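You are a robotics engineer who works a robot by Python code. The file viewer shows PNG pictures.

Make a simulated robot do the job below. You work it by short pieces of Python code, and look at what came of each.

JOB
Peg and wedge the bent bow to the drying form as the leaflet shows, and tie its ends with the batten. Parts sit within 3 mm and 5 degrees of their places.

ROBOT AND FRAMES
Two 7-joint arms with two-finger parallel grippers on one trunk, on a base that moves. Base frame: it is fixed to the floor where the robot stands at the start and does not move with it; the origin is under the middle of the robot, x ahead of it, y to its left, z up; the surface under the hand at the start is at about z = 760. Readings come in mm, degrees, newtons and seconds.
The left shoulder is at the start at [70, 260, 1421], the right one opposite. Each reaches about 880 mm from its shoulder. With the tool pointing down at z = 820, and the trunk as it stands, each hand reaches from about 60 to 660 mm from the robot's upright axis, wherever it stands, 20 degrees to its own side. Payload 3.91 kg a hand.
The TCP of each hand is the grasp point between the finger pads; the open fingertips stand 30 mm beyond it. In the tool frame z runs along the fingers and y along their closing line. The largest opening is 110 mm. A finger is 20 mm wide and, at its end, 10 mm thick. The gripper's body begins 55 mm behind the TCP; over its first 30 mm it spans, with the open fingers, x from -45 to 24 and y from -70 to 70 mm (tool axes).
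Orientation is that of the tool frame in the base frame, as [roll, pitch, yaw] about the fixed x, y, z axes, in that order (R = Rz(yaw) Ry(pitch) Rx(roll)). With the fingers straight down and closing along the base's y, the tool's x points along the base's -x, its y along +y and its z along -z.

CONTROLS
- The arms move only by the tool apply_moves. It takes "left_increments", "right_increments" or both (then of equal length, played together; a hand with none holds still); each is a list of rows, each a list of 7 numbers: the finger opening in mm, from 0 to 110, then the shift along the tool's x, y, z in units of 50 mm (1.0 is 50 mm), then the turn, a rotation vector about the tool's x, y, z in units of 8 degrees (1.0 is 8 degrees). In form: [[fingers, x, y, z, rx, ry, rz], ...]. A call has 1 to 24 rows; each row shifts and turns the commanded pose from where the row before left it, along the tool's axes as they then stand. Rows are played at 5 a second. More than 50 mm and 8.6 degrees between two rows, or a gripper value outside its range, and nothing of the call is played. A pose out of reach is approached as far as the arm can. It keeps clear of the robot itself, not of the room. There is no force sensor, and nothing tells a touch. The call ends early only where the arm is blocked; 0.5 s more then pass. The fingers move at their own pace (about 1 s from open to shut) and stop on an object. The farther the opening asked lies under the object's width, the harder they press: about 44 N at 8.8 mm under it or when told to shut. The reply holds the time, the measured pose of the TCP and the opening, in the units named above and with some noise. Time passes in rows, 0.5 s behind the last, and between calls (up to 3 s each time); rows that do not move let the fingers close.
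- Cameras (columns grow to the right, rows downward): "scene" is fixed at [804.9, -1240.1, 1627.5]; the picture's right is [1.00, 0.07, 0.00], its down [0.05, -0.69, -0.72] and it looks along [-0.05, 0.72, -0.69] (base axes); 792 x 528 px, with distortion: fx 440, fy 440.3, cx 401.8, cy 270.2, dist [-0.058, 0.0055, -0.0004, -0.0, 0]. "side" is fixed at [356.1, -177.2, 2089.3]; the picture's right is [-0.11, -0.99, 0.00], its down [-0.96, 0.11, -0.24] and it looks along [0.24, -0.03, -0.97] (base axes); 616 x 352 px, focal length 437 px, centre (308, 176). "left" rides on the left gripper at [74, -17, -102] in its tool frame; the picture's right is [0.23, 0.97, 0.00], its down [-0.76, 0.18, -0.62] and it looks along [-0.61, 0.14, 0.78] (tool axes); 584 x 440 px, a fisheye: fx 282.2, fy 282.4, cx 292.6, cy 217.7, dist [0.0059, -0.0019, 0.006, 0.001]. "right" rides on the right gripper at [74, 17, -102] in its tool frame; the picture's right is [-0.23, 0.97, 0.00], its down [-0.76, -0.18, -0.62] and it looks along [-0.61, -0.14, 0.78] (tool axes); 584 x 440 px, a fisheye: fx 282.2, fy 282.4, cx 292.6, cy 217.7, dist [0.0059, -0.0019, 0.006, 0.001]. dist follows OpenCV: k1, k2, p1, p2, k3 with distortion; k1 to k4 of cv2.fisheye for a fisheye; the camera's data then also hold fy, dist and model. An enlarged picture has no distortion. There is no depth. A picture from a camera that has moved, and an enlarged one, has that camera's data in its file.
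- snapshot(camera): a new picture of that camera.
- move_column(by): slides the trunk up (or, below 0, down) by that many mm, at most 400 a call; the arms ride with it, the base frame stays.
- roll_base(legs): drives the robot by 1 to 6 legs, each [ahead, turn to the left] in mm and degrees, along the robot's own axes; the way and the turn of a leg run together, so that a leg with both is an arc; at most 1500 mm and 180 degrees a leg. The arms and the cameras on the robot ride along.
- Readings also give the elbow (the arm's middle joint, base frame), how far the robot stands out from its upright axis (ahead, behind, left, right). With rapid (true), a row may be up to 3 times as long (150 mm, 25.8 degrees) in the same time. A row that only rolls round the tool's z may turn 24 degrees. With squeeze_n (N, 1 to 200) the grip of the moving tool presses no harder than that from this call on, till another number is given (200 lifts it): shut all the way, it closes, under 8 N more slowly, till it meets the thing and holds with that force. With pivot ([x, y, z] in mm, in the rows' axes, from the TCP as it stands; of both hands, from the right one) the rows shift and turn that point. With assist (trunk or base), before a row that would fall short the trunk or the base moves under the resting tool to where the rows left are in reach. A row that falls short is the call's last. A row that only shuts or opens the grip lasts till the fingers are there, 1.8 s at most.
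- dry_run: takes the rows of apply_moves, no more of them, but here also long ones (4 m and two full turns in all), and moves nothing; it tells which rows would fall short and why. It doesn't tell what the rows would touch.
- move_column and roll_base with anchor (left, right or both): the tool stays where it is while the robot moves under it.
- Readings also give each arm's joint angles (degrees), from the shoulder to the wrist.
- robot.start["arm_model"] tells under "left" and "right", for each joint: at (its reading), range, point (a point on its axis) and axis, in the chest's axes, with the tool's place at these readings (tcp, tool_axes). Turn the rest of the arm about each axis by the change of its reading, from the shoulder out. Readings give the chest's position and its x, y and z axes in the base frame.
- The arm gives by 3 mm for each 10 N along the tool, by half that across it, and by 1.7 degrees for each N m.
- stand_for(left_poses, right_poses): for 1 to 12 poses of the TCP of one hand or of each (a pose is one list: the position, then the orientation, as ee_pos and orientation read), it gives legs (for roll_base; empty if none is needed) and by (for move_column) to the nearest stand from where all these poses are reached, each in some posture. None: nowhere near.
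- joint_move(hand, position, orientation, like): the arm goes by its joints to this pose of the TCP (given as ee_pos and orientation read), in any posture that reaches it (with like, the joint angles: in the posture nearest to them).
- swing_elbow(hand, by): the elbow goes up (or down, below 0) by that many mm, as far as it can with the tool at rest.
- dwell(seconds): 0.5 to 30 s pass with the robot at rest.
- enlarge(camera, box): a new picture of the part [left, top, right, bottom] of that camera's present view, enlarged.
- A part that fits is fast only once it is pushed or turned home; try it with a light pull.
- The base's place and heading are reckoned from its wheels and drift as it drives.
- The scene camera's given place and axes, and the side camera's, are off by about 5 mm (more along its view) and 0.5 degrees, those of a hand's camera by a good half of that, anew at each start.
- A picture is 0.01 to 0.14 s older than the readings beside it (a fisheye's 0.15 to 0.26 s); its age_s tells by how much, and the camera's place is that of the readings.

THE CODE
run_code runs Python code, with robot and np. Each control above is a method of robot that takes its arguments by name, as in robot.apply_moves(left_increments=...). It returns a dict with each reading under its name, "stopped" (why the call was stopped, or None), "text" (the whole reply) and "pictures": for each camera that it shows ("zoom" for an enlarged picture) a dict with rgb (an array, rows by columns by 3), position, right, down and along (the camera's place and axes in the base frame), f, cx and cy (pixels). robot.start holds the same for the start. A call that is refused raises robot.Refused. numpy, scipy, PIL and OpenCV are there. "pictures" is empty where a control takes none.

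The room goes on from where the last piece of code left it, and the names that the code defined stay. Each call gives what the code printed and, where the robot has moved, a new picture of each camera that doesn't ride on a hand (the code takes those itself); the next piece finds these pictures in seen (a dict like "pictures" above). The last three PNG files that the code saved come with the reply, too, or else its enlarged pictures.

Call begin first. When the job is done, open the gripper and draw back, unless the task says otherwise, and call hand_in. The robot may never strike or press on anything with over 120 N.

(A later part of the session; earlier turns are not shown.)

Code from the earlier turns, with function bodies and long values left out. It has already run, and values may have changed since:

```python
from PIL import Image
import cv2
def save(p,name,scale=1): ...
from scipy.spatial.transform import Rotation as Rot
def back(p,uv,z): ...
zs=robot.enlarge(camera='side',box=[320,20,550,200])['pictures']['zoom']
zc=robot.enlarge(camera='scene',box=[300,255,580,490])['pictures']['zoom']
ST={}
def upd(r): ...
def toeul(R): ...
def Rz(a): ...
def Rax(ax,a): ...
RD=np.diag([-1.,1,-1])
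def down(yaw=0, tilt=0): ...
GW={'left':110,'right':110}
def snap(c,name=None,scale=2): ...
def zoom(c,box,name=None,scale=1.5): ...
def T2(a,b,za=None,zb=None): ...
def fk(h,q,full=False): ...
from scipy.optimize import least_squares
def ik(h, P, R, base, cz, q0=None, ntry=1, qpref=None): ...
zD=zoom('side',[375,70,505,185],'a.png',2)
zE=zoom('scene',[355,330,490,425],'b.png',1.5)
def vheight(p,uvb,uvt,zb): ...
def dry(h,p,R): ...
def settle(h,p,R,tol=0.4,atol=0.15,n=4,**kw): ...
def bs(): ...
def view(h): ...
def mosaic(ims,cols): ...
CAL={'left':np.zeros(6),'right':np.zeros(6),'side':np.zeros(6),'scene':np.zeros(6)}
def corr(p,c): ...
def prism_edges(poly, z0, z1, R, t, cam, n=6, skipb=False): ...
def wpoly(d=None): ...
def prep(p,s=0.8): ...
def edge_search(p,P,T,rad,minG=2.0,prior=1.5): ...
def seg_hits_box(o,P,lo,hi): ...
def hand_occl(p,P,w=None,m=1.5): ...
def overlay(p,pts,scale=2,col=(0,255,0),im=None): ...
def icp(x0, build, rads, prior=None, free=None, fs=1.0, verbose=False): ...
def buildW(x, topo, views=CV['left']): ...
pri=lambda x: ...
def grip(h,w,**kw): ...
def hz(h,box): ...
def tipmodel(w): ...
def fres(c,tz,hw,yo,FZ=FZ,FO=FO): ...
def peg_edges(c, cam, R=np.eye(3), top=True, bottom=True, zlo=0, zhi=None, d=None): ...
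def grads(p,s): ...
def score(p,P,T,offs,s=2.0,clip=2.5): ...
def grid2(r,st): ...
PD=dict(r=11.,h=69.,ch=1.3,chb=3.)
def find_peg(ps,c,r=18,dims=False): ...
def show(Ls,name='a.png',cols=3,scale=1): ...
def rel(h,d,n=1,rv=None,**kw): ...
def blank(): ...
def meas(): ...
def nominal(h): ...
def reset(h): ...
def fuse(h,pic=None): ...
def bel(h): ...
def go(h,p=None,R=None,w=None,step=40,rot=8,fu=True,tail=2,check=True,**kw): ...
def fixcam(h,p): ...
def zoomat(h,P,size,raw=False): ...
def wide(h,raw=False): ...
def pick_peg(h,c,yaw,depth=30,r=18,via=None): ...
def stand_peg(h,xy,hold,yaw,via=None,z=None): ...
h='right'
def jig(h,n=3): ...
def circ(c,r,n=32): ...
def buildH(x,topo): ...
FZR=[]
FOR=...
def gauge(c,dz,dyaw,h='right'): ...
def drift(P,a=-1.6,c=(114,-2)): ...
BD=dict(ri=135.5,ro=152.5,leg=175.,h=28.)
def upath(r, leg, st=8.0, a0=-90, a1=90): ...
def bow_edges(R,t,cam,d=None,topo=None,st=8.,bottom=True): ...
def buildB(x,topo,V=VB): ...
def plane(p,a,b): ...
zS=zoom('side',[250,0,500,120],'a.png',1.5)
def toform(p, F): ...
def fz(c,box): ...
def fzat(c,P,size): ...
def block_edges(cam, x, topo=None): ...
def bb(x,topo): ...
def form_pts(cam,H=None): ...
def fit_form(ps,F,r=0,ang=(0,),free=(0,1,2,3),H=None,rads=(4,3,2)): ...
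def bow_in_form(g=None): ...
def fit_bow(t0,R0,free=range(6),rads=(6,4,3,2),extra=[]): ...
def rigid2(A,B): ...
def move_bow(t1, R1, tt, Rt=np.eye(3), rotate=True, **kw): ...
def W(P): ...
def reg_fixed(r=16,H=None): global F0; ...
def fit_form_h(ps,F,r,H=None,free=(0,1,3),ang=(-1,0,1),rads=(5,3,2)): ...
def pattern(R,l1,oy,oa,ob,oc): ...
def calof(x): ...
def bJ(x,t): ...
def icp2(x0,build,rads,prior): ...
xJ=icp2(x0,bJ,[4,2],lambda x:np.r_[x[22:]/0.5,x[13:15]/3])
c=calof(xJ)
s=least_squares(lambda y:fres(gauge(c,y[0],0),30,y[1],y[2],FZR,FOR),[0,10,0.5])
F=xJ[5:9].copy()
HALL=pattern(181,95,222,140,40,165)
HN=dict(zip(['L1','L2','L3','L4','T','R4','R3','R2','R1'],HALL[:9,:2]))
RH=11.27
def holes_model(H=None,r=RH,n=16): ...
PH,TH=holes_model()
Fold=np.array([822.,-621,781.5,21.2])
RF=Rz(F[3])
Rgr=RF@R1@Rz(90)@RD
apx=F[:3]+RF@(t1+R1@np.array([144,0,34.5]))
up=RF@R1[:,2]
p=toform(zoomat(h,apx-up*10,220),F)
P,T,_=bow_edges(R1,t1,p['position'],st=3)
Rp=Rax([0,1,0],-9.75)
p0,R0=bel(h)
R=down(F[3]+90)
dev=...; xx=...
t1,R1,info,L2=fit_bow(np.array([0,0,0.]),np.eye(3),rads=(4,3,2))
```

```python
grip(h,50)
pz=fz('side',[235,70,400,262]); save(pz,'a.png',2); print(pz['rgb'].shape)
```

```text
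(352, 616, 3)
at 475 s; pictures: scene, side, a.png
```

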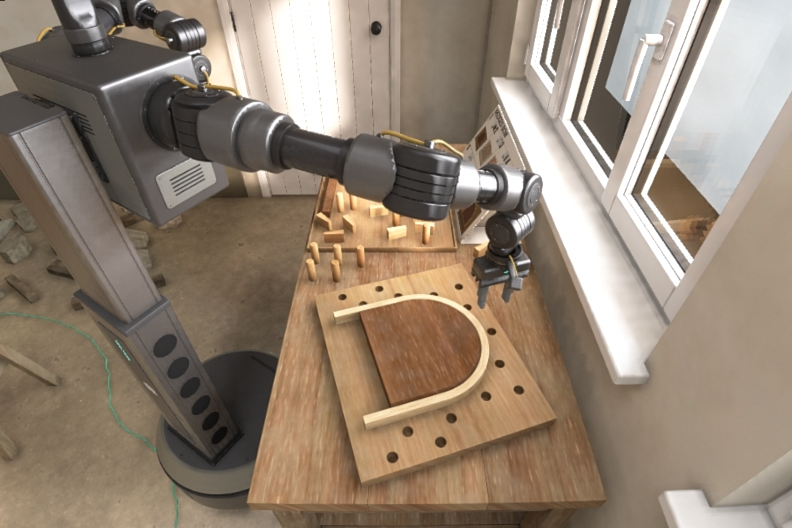

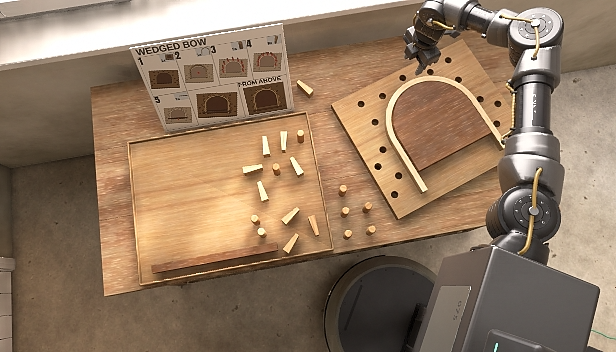

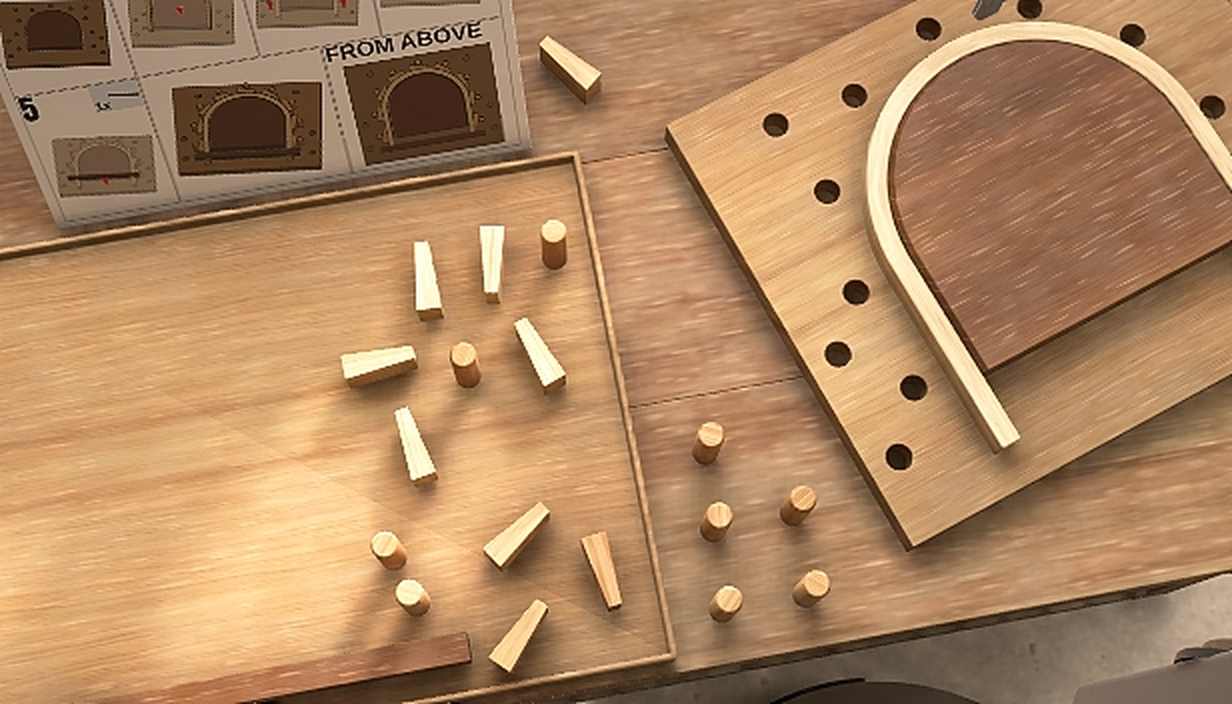

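```python
def Wm(P): return np.array(P)@Rz(F[3]).T+F[:3]
PG=np.vstack([Wm(back(pz,np.array([(711,434),(803,497),(719,514),(816,582),(728,598)])/2,45))-[0,0,69],Wm(back(pz,np.array([(553,230),(463,354),(385,544),(410,593)])/2,48))-[0,0,69]]); print(PG)
c=PG[0].copy()
go(h,(800,-450,940),down(200)); go(h,(c[0],c[1],930)); go(h,(c[0],c[1],900)); jig(h,2); print(ST['right_joint angles'])
pA=zoomat(h,c+[0,0,38],140); x,info,L=find_peg([pA],c); print(x,info)
go(h,(x[0],x[1],910),down(110)); go(h,(x[0],x[1],900)); jig(h,2); print(ST['right_joint angles'])
pB=zoomat(h,x[:3]+[0,0,38],140); x2,info,L=find_peg([pB],x[:3],r=6); print(x2,info)
x3,info,L=find_peg([pA,pB],x[:3],r=4,dims=True); print(x3,info); show(L)
```

```text
[[ 613.98 -340.59  765.31]
 [ 553.39 -404.91  765.31]
 [ 549.01 -336.7   765.31]
 [ 485.4  -403.47  765.31]
 [ 482.46 -333.19  765.31]
 [ 801.8  -237.96  768.31]
 [ 706.36 -151.68  768.31]
 [ 560.84  -72.56  768.31]
 [ 519.88  -87.76  768.31]]
[80.5, 46.8, -109.8, 121.3, -70.2, -19.0, 22.3]
[ 616.97 -340.85  765.31   10.8    69.      1.5 ] (80, 0.8715406221440793, 0.775, 1.9109167174918333)
[80.1, 47.2, -109.9, 120.5, -69.3, -19.3, 110.4]
[ 615.89 -343.87  765.31   10.8    69.      1.5 ] (77, 0.9052176338159712, 0.7402597402597403, 1.9188826145183886)
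[ 615.44 -341.11  759.34   10.96   69.58    1.67] (154, 0.6879760673044516, 0.8246753246753247, 1.542914660065211)
at 487 s; pictures: scene, side, a.png
```

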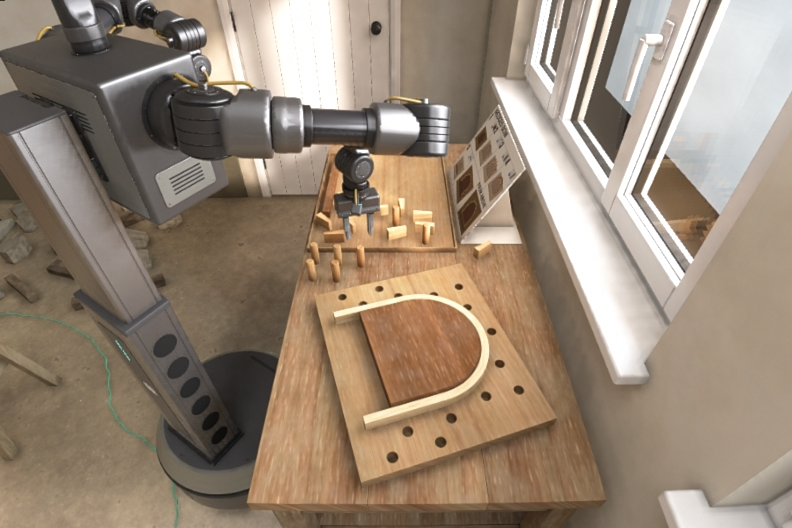

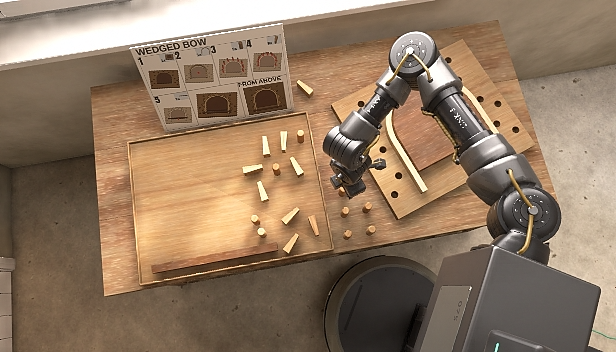

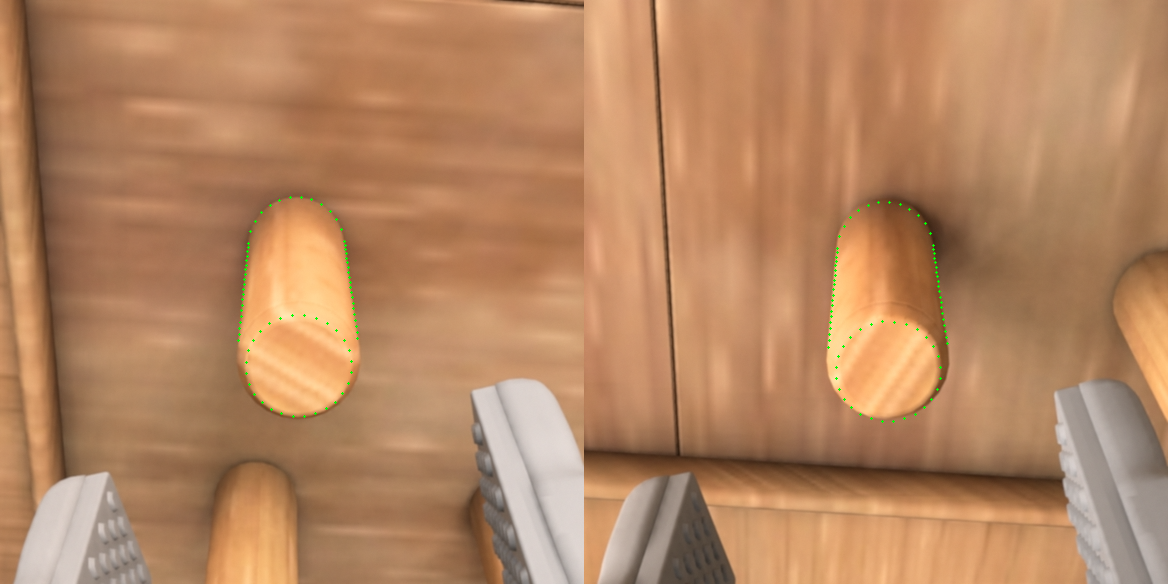

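```python
PD.update(r=10.97,h=70.,ch=1.6,chb=3.)
def find_peg3(ps,c,r=4):
    x,info,L=find_peg(ps,c,r=r)
    def build(x,topo):
        L=[]
        for p in ps:
            P,T=peg_edges(x[:3],p['position'],zhi=62); L.append((p,P+x[:3],T))
        return L,1
    x,i2=icp(x[:3],build,[8,6,4,3],fs=1.5); return x,i2+info[3:],build(x,None)[0]
def pick_peg(c,yaw,yaw0=None,depth=26,r=14,zl=140):
    c=np.array(c,float); R=down(yaw); yaw0=yaw+70 if yaw0 is None else yaw0
    assert GW[h]>=45
    go(h,(c[0],c[1],c[2]+zl+25),down(yaw0)); go(h,(c[0],c[1],c[2]+zl))
    pA=zoomat(h,c+[0,0,38],150); x,info,L=find_peg([pA],c,r=r)
    if info[3]<1.1: print(x,info); show(L); raise RuntimeError('peg not found well')
    c=x[:3]
    go(h,(c[0],c[1],c[2]+zl),R); go(h,(c[0],c[1],c[2]+120),R,step=15)
    pB=zoomat(h,c+[0,0,38],140); x,info,L=find_peg3([pA,pB],c); print('peg',c,x,info)
    if info[1]>1.6 or abs(x[2]-c[2])>7: show(L); raise RuntimeError('peg fit poor')
    x2,info,L=find_peg([pB],x,r=2); c=x2[:3]; top=c[2]+70
    go(h,np.r_[c[:2],top+36],R,step=8,fu=False,tail=0); go(h,np.r_[c[:2],top+30-depth],R,step=12,fu=False)
    grip(h,27); grip(h,12); upd(robot.dwell(seconds=0.5)); w=ST[h+'_gripper_width']; pz,Rg=bel(h)
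    if not 18<w<23: raise RuntimeError('bad grip %g'%w)
    g=Rg.T@(c-pz)
    go(h,pz+[0,0,16],R,step=8,fu=False,tail=0); go(h,pz+[0,0,100],R,step=30)
    return g,L
def peg_in_hand(g):
    p0,R0=bel(h); p=zoomat(h,p0+R0@(g+[0,0,-35]),140); prep(p)
    def fr(x): Rp=R0@Rot.from_rotvec(np.radians([x[3],x[4],0])).as_matrix()@RD; return p0+R0@x[:3],Rp
    def b(x,t):
        c,Rp=fr(x); P,T=peg_edges(c,p['position'],R=Rp,zhi=40); return [(p,P@Rp.T+c,T@Rp.T)],1
    x0=np.r_[g,0,0]; x,info=icp(x0,b,[8,5,3],prior=lambda x:np.r_[(x[2]-g[2])/0.5,x[3:]/0.5],fs=1.5)
    return x,info,b(x,None)[0]
def pegmask(g):
    def m(p,P):  # true where not hidden by the held peg
        o=p['Rt'].T@(p['position']-p['tcp']); Q=(P-p['tcp'])@p['Rt']; ok=np.ones(len(P),bool)
        for z in np.linspace(g[2],g[2]-70,15):
            s=(z-o[2])/(Q[:,2]-o[2]); X=o+(Q-o)*s[:,None]; ok&=np.hypot(X[:,0]-g[0],X[:,1]-g[1])>11.6
        return ok
    return m
def see_hole(k,g,size=120):
    c=W((*HN[k],0)); p=zoomat(h,c,size); prep(p); p['mask']=pegmask(g); P,T=circ([0,0,0],RH,64)
    ok=p['mask'](p,P+c)&~hand_occl(p,P+c); offs=grid2(4,0.4); S=score(p,P[ok]+c,T[ok],offs,s=2,clip=8); c=c+offs[S.argmax()]
    b=lambda x,t:([(p,P+x,T)],1); x,info=icp(c,b,[6,4,3],free=[0,1],fs=1.5); ok=p['mask'](p,P+x)
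    return x,info,[(p,(P+x)[ok],T)]
NA={'L1':90,'L2':90,'L3':60,'L4':30,'T':0,'R4':-30,'R3':-60,'R2':-90,'R1':-90}
def hover(k,g,yaw=None):
    R=down(F[3]+NA[k]+180 if yaw is None else yaw); c=W((*HN[k],0))
    go(h,c+[0,0,95]-R@g,R); go(h,c+[0,0,60]-R@g,R,step=20); go(h,c+[0,0,28]-R@g,R,step=15)
    c1,info,L=see_hole(k,g); print(k,'hole vs map',c1-c,info); return c1,R,L
PG[:5,2]=759.5
g,L0=pick_peg([615.4,-341.1,759.5],180,yaw0=110); x,info,L1=peg_in_hand(g); print(g,x,info); g=x[:3]
c1,R,L2=hover('T',g); show(L0+L1+L2)
```

```text
peg [ 614.69 -340.01  759.5 ] [ 614.74 -341.8   758.61] (147, 0.7416209153243579, 0.6666666666666666, 1.7988141952548364)
[ 0.  0. 74.] [-1.13  0.11 72.83 -0.09 -0.49] (38, 0.18193005344962834, 0.9736842105263158)
T hole vs map [-0.34 -0.67  0.  ] (38, 0.423917205783494, 0.9736842105263158)
at 503 s; pictures: scene, side, a.png
```

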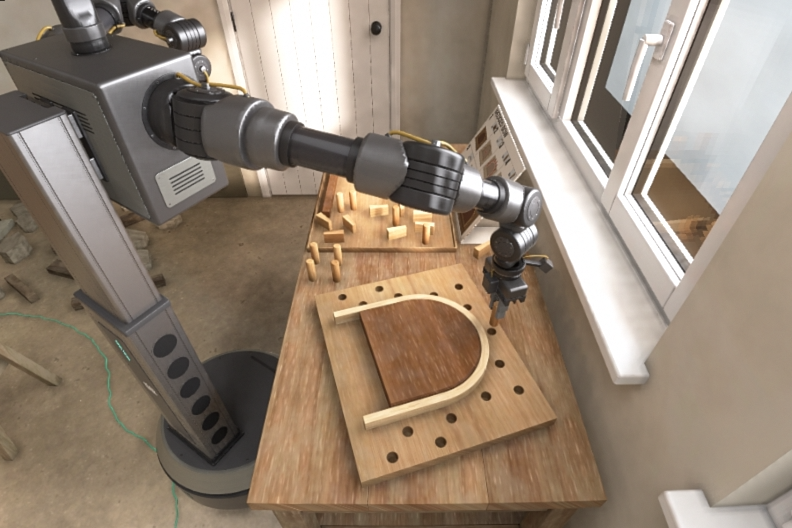

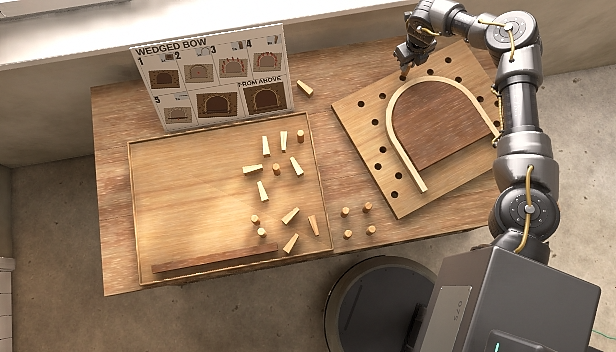

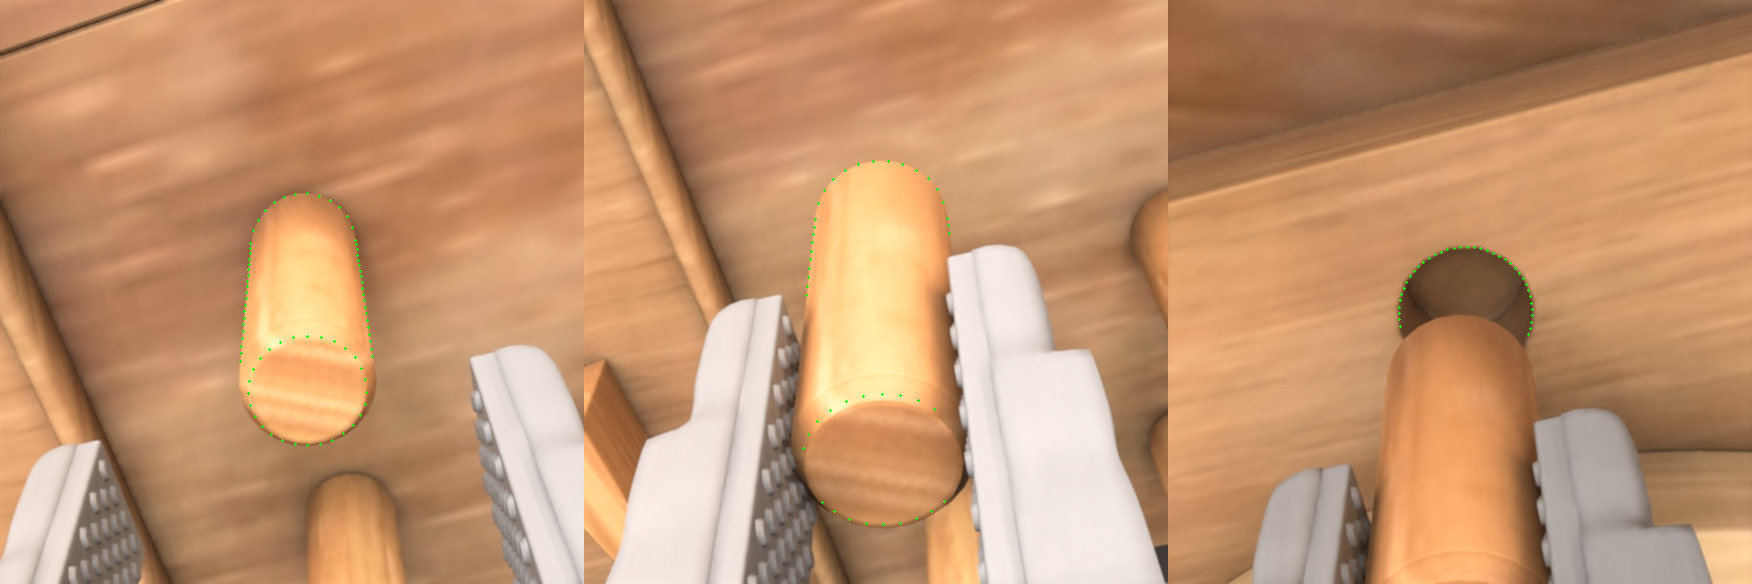

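```python
PD.update(chb=4.)
p=L2[0][0]; best=[]
for d in np.arange(10,32,0.5):
    P,T=circ(c1-[0,0,d],RH,96); o=p['position']; s=(c1[2]-o[2])/(P[:,2]-o[2]); X=o+(P-o)*s[:,None]; ok=(np.linalg.norm(X[:,:2]-c1[:2],axis=1)<RH-1)&p['mask'](p,P)
    best.append((score(p,P[ok],T[ok],np.zeros((1,3)),s=1.5,clip=8)[0],d,ok.sum()))
print(sorted(best)[-3:])
x,info,L1=peg_in_hand(g); print(x,info); g=x[:3]
def approach(k,g,c1,R):
    for zt in(12,6):
        go(h,c1+[0,0,zt]-R@g,R,step=6,fu=False); upd(robot.dwell(seconds=0.5))
        c2,info,L=see_hole(k,g,100); e=c2-(bel(h)[0]+bel(h)[1]@g); print('  tip',zt,'hole-tip',e,info)
        if info[0]>12 and np.linalg.norm(c2-c1)<3: c1=c2
    return c1,L
c1,L2=approach('T',g,c1,R); show(L1+L2)
```

```text
[(np.float64(2.130622798333644), np.float64(25.0), np.int64(16)), (np.float64(2.2353696899929076), np.float64(24.0), np.int64(15)), (np.float64(2.405001564769461), np.float64(24.5), np.int64(16))]
[-0.77  0.2  73.14 -0.2   0.51] (44, 0.2765271824464012, 0.9545454545454546)
  tip 12 hole-tip [ -0.42  -0.38 -12.  ] (31, 0.578442876389864, 0.9032258064516129)
  tip 6 hole-tip [-0.49  0.66 -6.  ] (28, 0.71291140378592, 0.9285714285714286)
at 506 s; pictures: scene, side, a.png
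```

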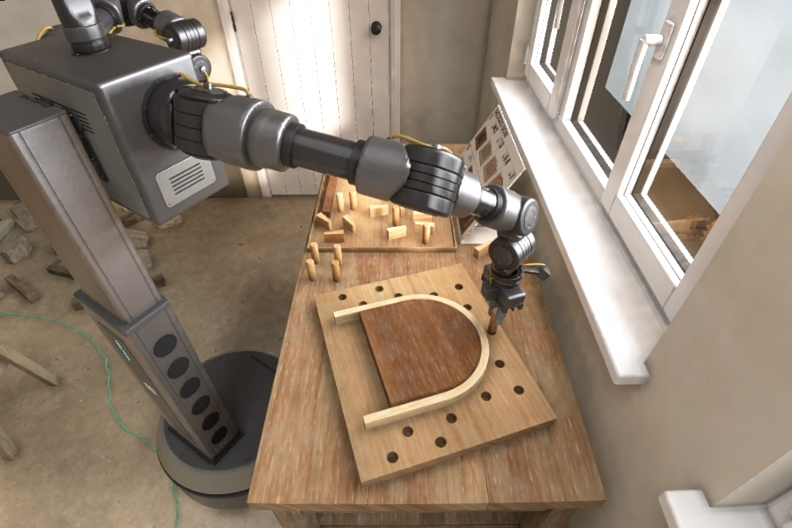

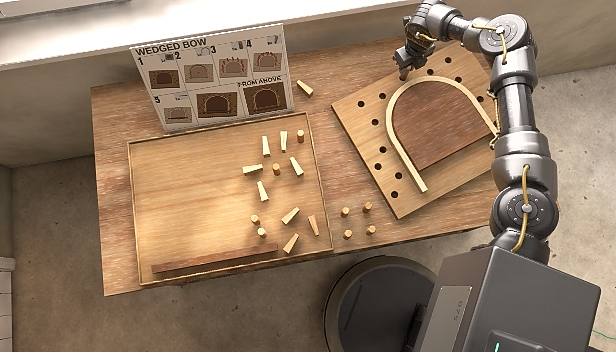

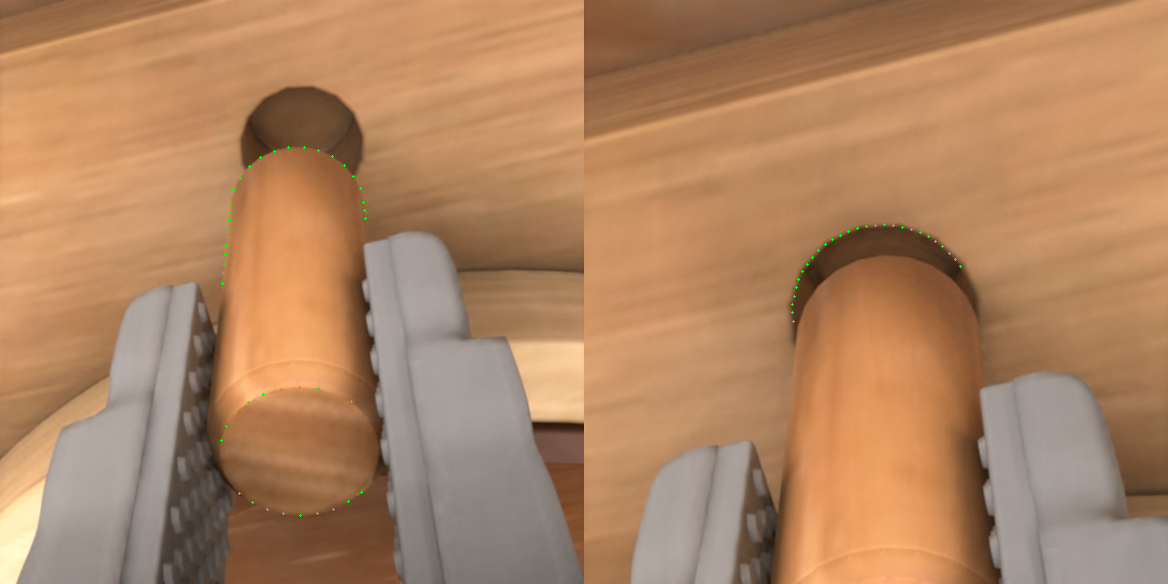

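```python
def insert(k,g,c1,R,depth=24.5):
    for zt,st in((-1,2),(-7,1.5),(-16,2.5),(-depth+3,2)):
        dev=go(h,c1+[0,0,zt]-R@g,R,step=st,fu=False); print('  ',zt,dev)
        if dev[2]>3.2:
            go(h,c1+[0,0,10]-R@g,R,step=4,fu=False); raise RuntimeError('held up')
    dev=go(h,c1+[0,0,-depth-1.5]-R@g,R,step=1,fu=False); print('   home',dev)
    go(h,c1+[0,0,-depth]-R@g,R,step=1,fu=False,tail=0)
    grip(h,32); p0,R0=bel(h); go(h,p0+[0,0,42],step=12,fu=False,tail=0); go(h,p0+[0,0,75],step=20); grip(h,50)
def check_peg(k):
    c=W((*HN[k],-24)); p=zoomat(h,c+[0,0,50],120); prep(p)
    def b(x,t):
        P,T=peg_edges(x,p['position'],zlo=24,zhi=62,bottom=False); Ph,Th=circ(np.r_[x[:2],F[2]+x[3]*0],RH,32)
        return [(p,P+x[:3],T)],1
    def b(x,t):
        P,T=peg_edges(x[:3],p['position'],zlo=24,zhi=62,bottom=False); return [(p,P+x[:3],T)],1
    x,info=icp(c,b,[8,5,3],prior=lambda x:(x[:2]-c[:2])/0.5,fs=1.5); print(k,'peg off',x-c,info); return b(x,None)[0]
insert('T',g,c1,R); L=check_peg('T')
pa=fzat('scene',(181,0,20),130); P,T=peg_edges(np.array([181,0,-24.]),pa['position'],zlo=24,bottom=False)
Image.fromarray(mosaic([overlay(pa,P+[181,0,-24],1.1),overlay(L[0][0],L[0][1],0.98)],2)).save('a.png')
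```

```text
-1 [ 1.51  0.81 -1.54]
   -7 [ 0.31  1.21 -1.34]
   -16 [ 0.51  0.01 -1.24]
   -21.5 [ 0.01 -0.29 -0.14]
   home [ 0.31 -0.89 -0.14]
T peg off [-0.23  0.02 -0.27] (52, 0.4490981490982928, 0.9230769230769231)
at 519 s; pictures: scene, side, a.png
```

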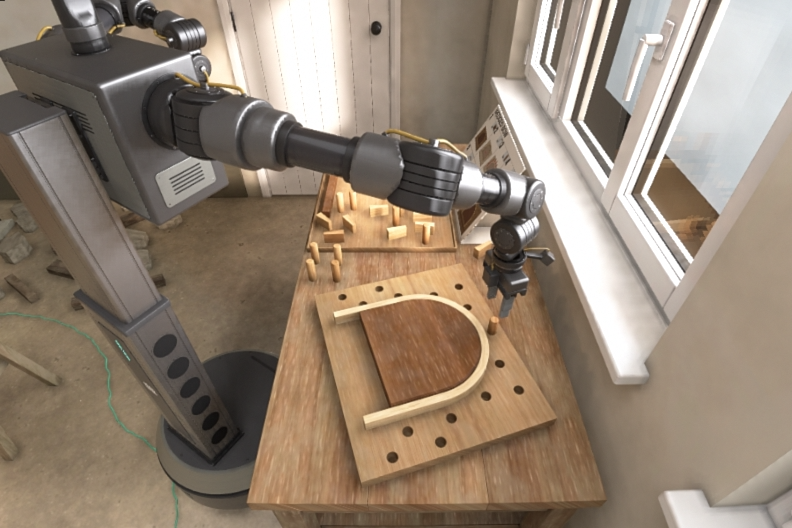

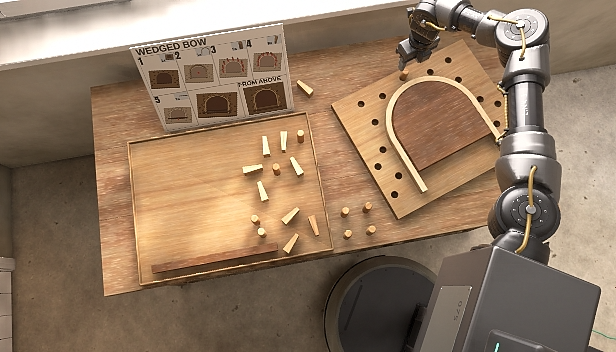

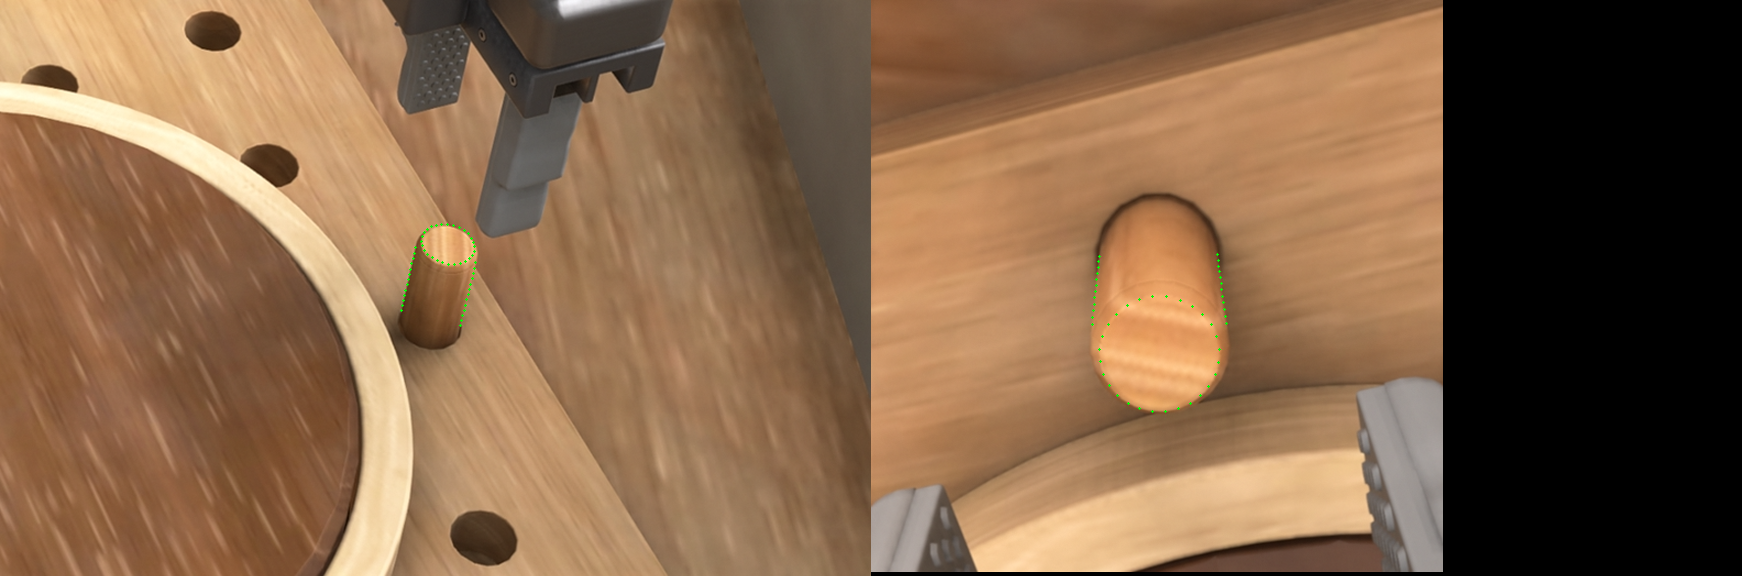

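```python
def do_peg(c,k,yaw,yaw0,via=None,back_=None):
    g,L0=pick_peg(c,yaw,yaw0=yaw0)
    if via is not None: go(h,via)
    R=down(F[3]+NA[k]+180); cc=W((*HN[k],0))
    go(h,cc+[0,0,100]-R@g,R); go(h,cc+[0,0,60]-R@g,R,step=20)
    x,info,L1=peg_in_hand(g); print('in hand',x,info)
    if info[1]>1.2 or np.linalg.norm(x[:2])>4 or np.linalg.norm(x[3:])>2.5: show(L1); raise RuntimeError('odd grip')
    g=x[:3]; go(h,cc+[0,0,42]-R@g,R,step=15); go(h,cc+[0,0,28]-R@g,R,step=15)
    c1,info,L=see_hole(k,g); print(k,'hole vs map',c1-cc,info)
    if info[0]<20 or info[1]>1.2: show(L); raise RuntimeError('hole not found')
    c1,L2=approach(k,g,c1,R); insert(k,g,c1,R); L3=check_peg(k)
    p0,R0=bel(h); go(h,np.r_[p0[:2],935]); return L2+L3
p0,R0=bel(h); go(h,np.r_[p0[:2],935])
PG[5:,2]=765; PG[:,:2]+=[1,-1]
La=do_peg(PG[5],'R4',180,240); Lb=do_peg(PG[6],'R3',140,200)
Image.fromarray(cv2.resize(mosaic([overlay(p,P,1) for p,P,T in La+Lb],4),None,fx=.6,fy=.6)).save('a.png')
```

```text
peg [ 801.59 -238.52  765.  ] [ 801.6  -238.56  764.24] (157, 0.6557192394825937, 0.7834394904458599, 1.8850437411231642)
in hand [ 0.55  0.14 73.42 -0.19  0.97] (46, 0.29846539491438956, 0.9782608695652174)
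R4 hole vs map [-1.23 -1.55  0.  ] (38, 0.48624671747856096, 0.9736842105263158)
  tip 12 hole-tip [ -0.25   0.16 -12.  ] (31, 0.5826106721239503, 0.9032258064516129)
  tip 6 hole-tip [ 0.6   0.26 -6.  ] (29, 0.5112201478421032, 0.9310344827586207)
   -1 [0.37 1.38 0.18]
   -7 [-0.13  0.98  0.38]
   -16 [0.37 0.28 0.28]
   -21.5 [0.27 0.38 0.38]
   home [-0.53  0.28  0.68]
R4 peg off [-1.74 -0.09 -0.96] (52, 0.2509964833264101, 0.9615384615384616)
peg [ 705.69 -151.42  765.  ] [ 706.56 -151.19  767.12] (158, 1.1700584946341408, 0.5886075949367089, 1.4862385200183117)
in hand [ 1.72  0.75 74.07 -1.08  2.73] (29, 0.716861871733752, 0.8620689655172413)
Traceback (most recent call last):
  File "code68", line 16, in <module>
    La=do_peg(PG[5],'R4',180,240); Lb=do_peg(PG[6],'R3',140,200)
                                      ~~~~~~^^^^^^^^^^^^^^^^^^^^
  File "code68", line 8, in do_peg
    if info[1]>1.2 or np.linalg.norm(x[:2])>4 or np.linalg.norm(x[3:])>2.5: show(L1); raise RuntimeError('odd grip')
                                                                                      ^^^^^^^^^^^^^^^^^^^^^^^^^^^^^^
RuntimeError: odd grip
at 573 s; pictures: scene, side, a.png
```

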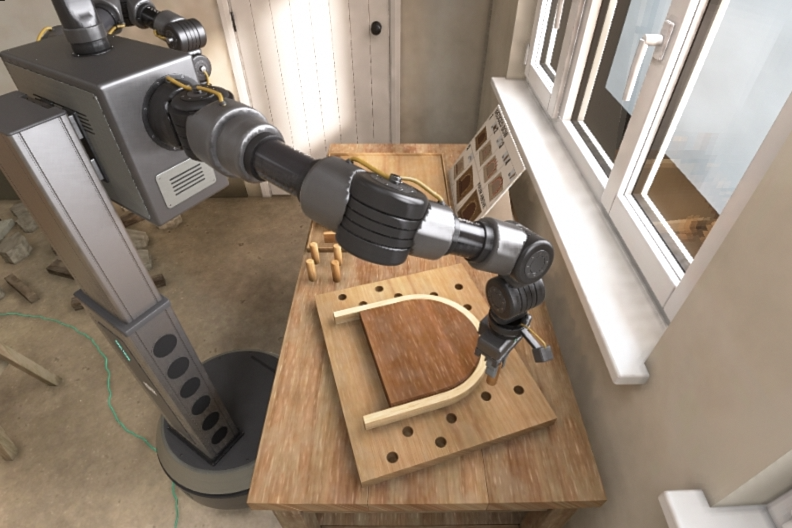

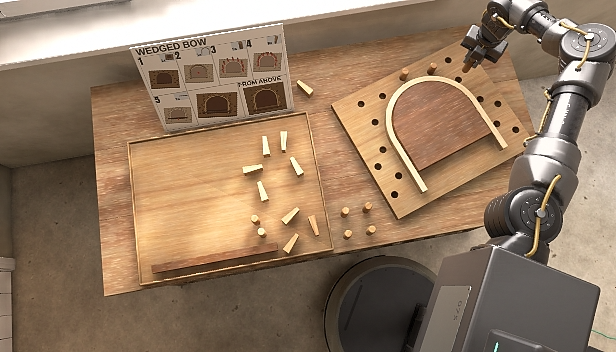

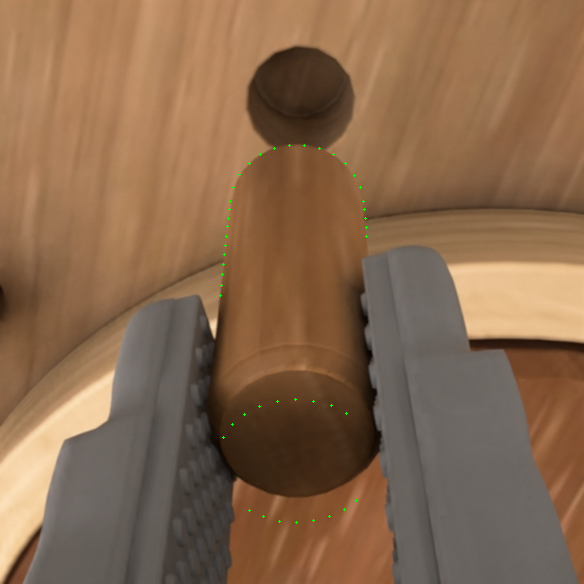

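```python
def peg_in_hand(g):
    p0,R0=bel(h); p=zoomat(h,p0+R0@(g+[0,0,-35]),140); prep(p)
    def fr(x): Rp=R0@Rot.from_rotvec(np.radians([x[3],x[4],0])).as_matrix()@RD; return p0+R0@x[:3],Rp
    def b(x,t):
        c,Rp=fr(x); P,T=peg_edges(c,p['position'],R=Rp,zhi=40); return [(p,P@Rp.T+c,T@Rp.T)],1
    x0=np.r_[g,0,0]; _,P,T=b(x0,None)[0][0]
    o=np.array([(a,b_,c) for a in np.arange(-3.5,3.6,.35) for b_ in(-.6,-.3,0,.3,.6) for c in np.arange(-5,5.1,.5)]); S=score(p,P,T,o@R0.T,s=2,clip=2); x0[:3]+=o[S.argmax()]
    x,info=icp(x0,b,[5,4,3],prior=lambda x:np.r_[(x[2]-x0[2])/1.5,x[3:]/0.3],fs=1.5)
    return x,info,b(x,None)[0]
def finish_peg(k,g):
    R=down(F[3]+NA[k]+180); cc=W((*HN[k],0))
    x,info,L1=peg_in_hand(g); print('in hand',x,info)
    if info[1]>1.0 or info[0]<36 or np.linalg.norm(x[:2])>4 or np.linalg.norm(x[3:])>2: show(L1); raise RuntimeError('odd grip')
    g=x[:3]; go(h,cc+[0,0,42]-R@g,R,step=15); go(h,cc+[0,0,28]-R@g,R,step=15)
    c1,info,L=see_hole(k,g); print(k,'hole vs map',c1-cc,info)
    if info[0]<20 or info[1]>1.2: show(L); raise RuntimeError('hole not found')
    c1,L2=approach(k,g,c1,R); insert(k,g,c1,R); L3=check_peg(k)
    p0,R0=bel(h); go(h,np.r_[p0[:2],935]); return L1+L2+L3
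def pick_peg(c,yaw,depth=26,r=14,zl=140):
    c=np.array(c,float); R=down(yaw); assert GW[h]>=45
    go(h,(c[0],c[1],c[2]+zl+25),R); go(h,(c[0],c[1],c[2]+zl))
    pA=zoomat(h,c+[0,0,38],150); x,info,L=find_peg([pA],c,r=r)
    if info[3]<1.1: print(x,info); show(L); raise RuntimeError('peg not found well')
    c=x[:3]; go(h,(c[0],c[1],c[2]+116),R,step=12)
    pB=zoomat(h,c+[0,0,38],140); x,info,L=find_peg([pB],c,r=3); print('peg',c,x[:3],info)
    if info[1]>1.6 or info[3]<1.1: show(L); raise RuntimeError('peg fit poor')
    c=x[:3]; top=c[2]+70
    go(h,np.r_[c[:2],top+36],R,step=8,fu=False,tail=0); go(h,np.r_[c[:2],top+30-depth],R,step=12,fu=False)
    grip(h,27); grip(h,12); upd(robot.dwell(seconds=0.5)); w=ST[h+'_gripper_width']; pz,Rg=bel(h)
    if not 18<w<23: raise RuntimeError('bad grip %g'%w)
    g=Rg.T@(c-pz)
    go(h,pz+[0,0,16],R,step=8,fu=False,tail=0); go(h,pz+[0,0,100],R,step=30)
    return g,L
def do_peg(c,k,yaw,via=None):
    global gG
    g,L0=pick_peg(c,yaw); gG=g
    if via is not None: go(h,via)
    R=down(F[3]+NA[k]+180); cc=W((*HN[k],0))
    go(h,cc+[0,0,100]-R@g,R); go(h,cc+[0,0,60]-R@g,R,step=20)
    return finish_peg(k,g)
def small(Ls,cols=3,f=.6,name='a.png'): Image.fromarray(cv2.resize(mosaic([overlay(p,P[~hand_occl(p,P)],1) for p,P,T in Ls],min(cols,len(Ls))),None,fx=f,fy=f,interpolation=cv2.INTER_AREA)).save(name)
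La=finish_peg('R3',np.array([0,0,76.])); small(La)
```

```text
in hand [ 0.11  0.32 77.92 -0.4   0.43] (46, 0.2548208599120478, 0.9782608695652174)
R3 hole vs map [-0.75  0.83  0.  ] (36, 0.45289660349695493, 0.9166666666666666)
  tip 12 hole-tip [  0.1    0.61 -12.  ] (29, 0.6579660202578829, 0.8275862068965517)
  tip 6 hole-tip [ 0.35 -0.27 -6.  ] (27, 0.6931500694685045, 0.7777777777777778)
   -1 [-0.5  -0.08 -1.83]
   -7 [ 1.2   0.12 -0.13]
   -16 [ 0.8  -1.08 -0.63]
   -21.5 [ 0.6  -0.68 -1.83]
   home [ 0.2  -0.68  0.97]
R3 peg off [-0.6   0.22  0.36] (52, 0.6370329782838033, 0.8846153846153846)
at 589 s; pictures: scene, side, a.png
```

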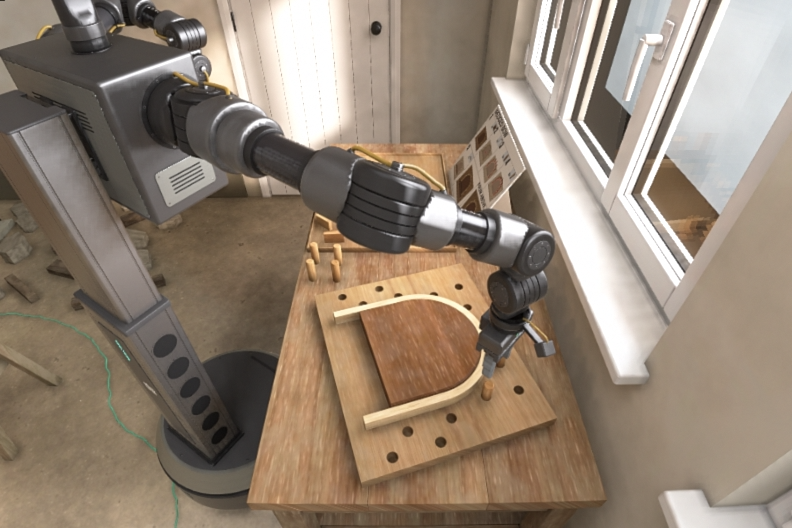

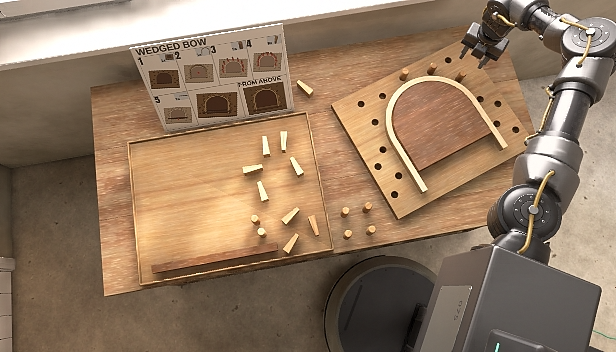

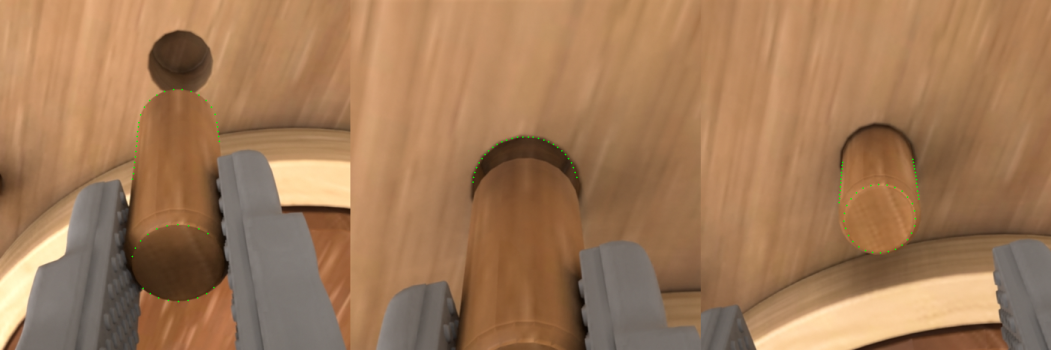

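```python
PG[5:,2]=764; PG[:5,2]=759
go(h,(780,-400,935),down(190))
La=do_peg(PG[7],'L4',200); Lb=do_peg(PG[8],'L3',200); small(La+Lb,6,.5)
```

```text
!! deviation [-3.84 -1.94 -0.3 ]
peg [560.68 -72.22 764.  ] [560.06 -72.   764.  ] (80, 0.8864585839583065, 0.775, 2.1204688806450998)
in hand [-0.02  0.38 72.87 -0.18  0.08] (40, 0.363161012665422, 0.875)
L4 hole vs map [-0.76  0.15  0.  ] (38, 0.3878495914200929, 0.9736842105263158)
  tip 12 hole-tip [  0.23  -0.18 -12.  ] (32, 0.46992732500852397, 0.96875)
  tip 6 hole-tip [-0.1 -0.1 -6. ] (28, 0.5536988014047052, 0.8928571428571429)
   -1 [ 2.47 -0.56  0.33]
   -7 [ 0.57  0.94 -0.27]
   -16 [ 1.07 -0.06  1.73]
   -21.5 [1.07 1.04 0.53]
   home [2.17 0.14 1.43]
L4 peg off [-2.62 -1.96 -5.68] (52, 0.6069116883319856, 0.75)
peg [519.84 -87.39 764.  ] [519.2  -88.26 764.  ] (79, 0.40885008952901764, 0.8354430379746836, 2.0380056226199543)
in hand [-0.48 -0.17 73.17  0.06  0.61] (44, 0.1839281054506489, 0.9318181818181818)
L3 hole vs map [-0.5  -1.01  0.  ] (37, 0.4222760610201801, 0.972972972972973)
  tip 12 hole-tip [  0.22   0.97 -12.  ] (34, 0.7546939481790681, 0.7352941176470589)
  tip 6 hole-tip [ 0.78 -0.21 -6.  ] (29, 0.8303798570673792, 0.8620689655172413)
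   -1 [-0.06  1.14  0.93]
   -7 [-1.56  0.14  1.23]
   -16 [-0.16  1.54  1.03]
   -21.5 [-0.06  0.44  1.23]
   home [-0.96  0.24  1.23]
L3 peg off [-0.09 -0.64 -1.88] (51, 0.4032628452169349, 0.9607843137254902)
at 658 s; pictures: scene, side, a.png
```

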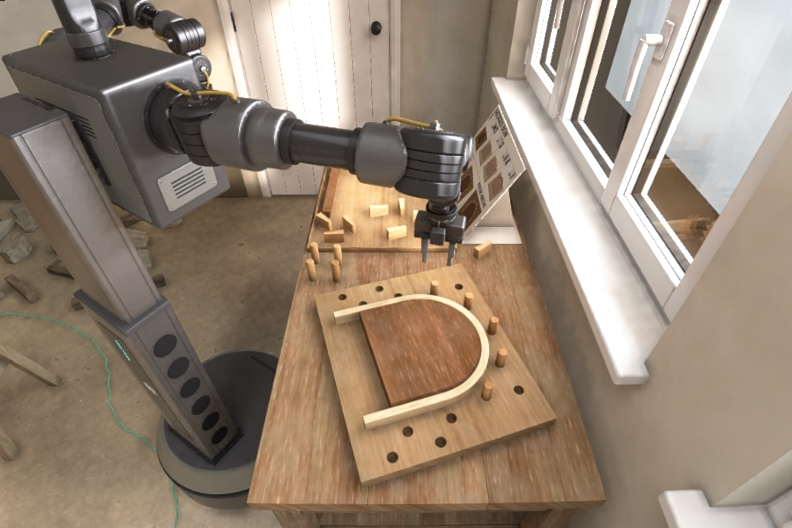

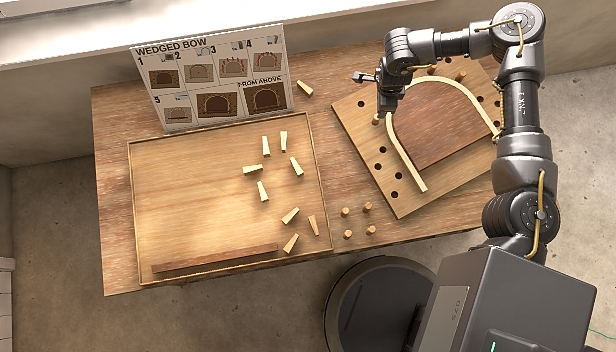

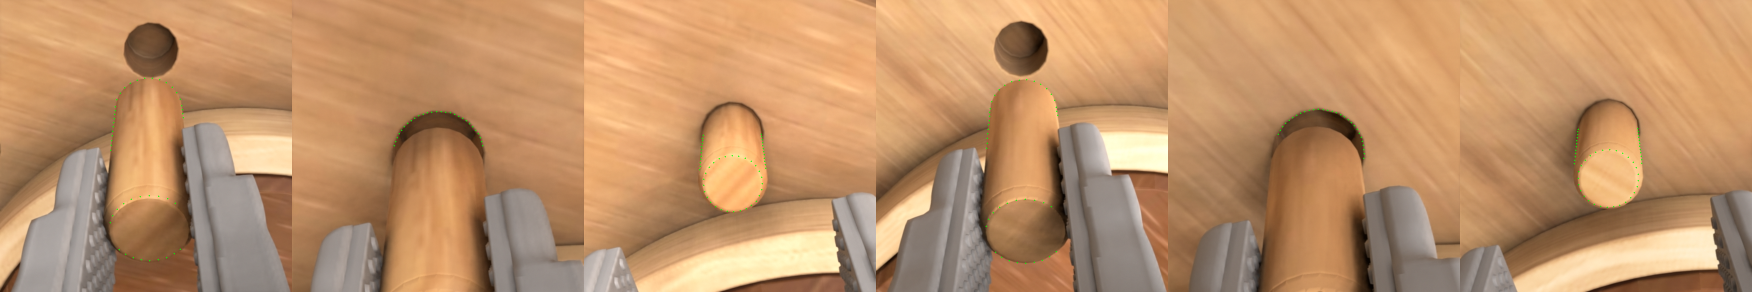

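```python
def column(by):
    r=upd(robot.move_column(by=by,anchor='right')); upd(robot.dwell(seconds=0.8)); reset('right'); print(ST['chest position'],ST['right_joint angles']); jig(h,3)
column(85)
La=do_peg(PG[1],'R2',190,via=(700,-480,935)); go(h,(700,-480,935),down(170)); Lb=do_peg(PG[2],'R1',190,via=(700,-480,935)); small(La+Lb,6,.5)
```

```text
[156.5, -525.5, 1387.0] [83.0, 72.0, -123.1, 95.5, -50.4, -5.6, -88.2]
peg [ 552.89 -405.65  759.  ] [ 552.77 -405.76  759.  ] (78, 0.8376720865322255, 0.6794871794871795, 1.6541737704240584)
in hand [ 0.96  0.31 75.96 -0.36  0.53] (45, 0.48275437677947175, 0.9111111111111111)
R2 hole vs map [0.57 0.49 0.  ] (38, 0.3198420459218039, 1.0)
  tip 12 hole-tip [  0.13  -0.08 -12.  ] (32, 0.6746110944299999, 0.8125)
  tip 6 hole-tip [-0.35 -0.78 -6.  ] (31, 0.8099915088943889, 0.7096774193548387)
   -1 [ 0.51 -1.76 -0.57]
   -7 [-0.99  0.34  0.03]
   -16 [-1.29 -0.86 -0.77]
   -21.5 [-0.29  0.64  0.73]
   home [-1.09 -1.06  0.43]
R2 peg off [-1.41  1.08 -0.81] (52, 0.37254163018926945, 0.8846153846153846)
peg [ 547.31 -337.43  759.  ] [ 549.39 -338.27  759.  ] (80, 0.7678330645802056, 0.75, 1.845779407681855)
in hand [-0.08  0.2  74.82 -0.2   0.76] (46, 0.26486762897036364, 0.9130434782608695)
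R1 hole vs map [ 0.92 -0.28  0.  ] (40, 0.4901994492028352, 0.9)
  tip 12 hole-tip [ -0.55  -0.39 -12.  ] (33, 0.6200254858803399, 0.7575757575757576)
  tip 6 hole-tip [ 0.07 -0.58 -6.  ] (30, 0.7726022227945784, 0.7)
   -1 [-0.66  1.08 -0.43]
   -7 [-1.46 -0.12 -0.83]
   -16 [-0.36  0.88 -0.23]
   -21.5 [-1.56  1.28  1.17]
   home [-0.76 -0.02 -0.23]
R1 peg off [ 0.01 -1.03 -1.13] (48, 0.6316067405545154, 0.7708333333333334)
at 731 s; pictures: scene, side, a.png
```

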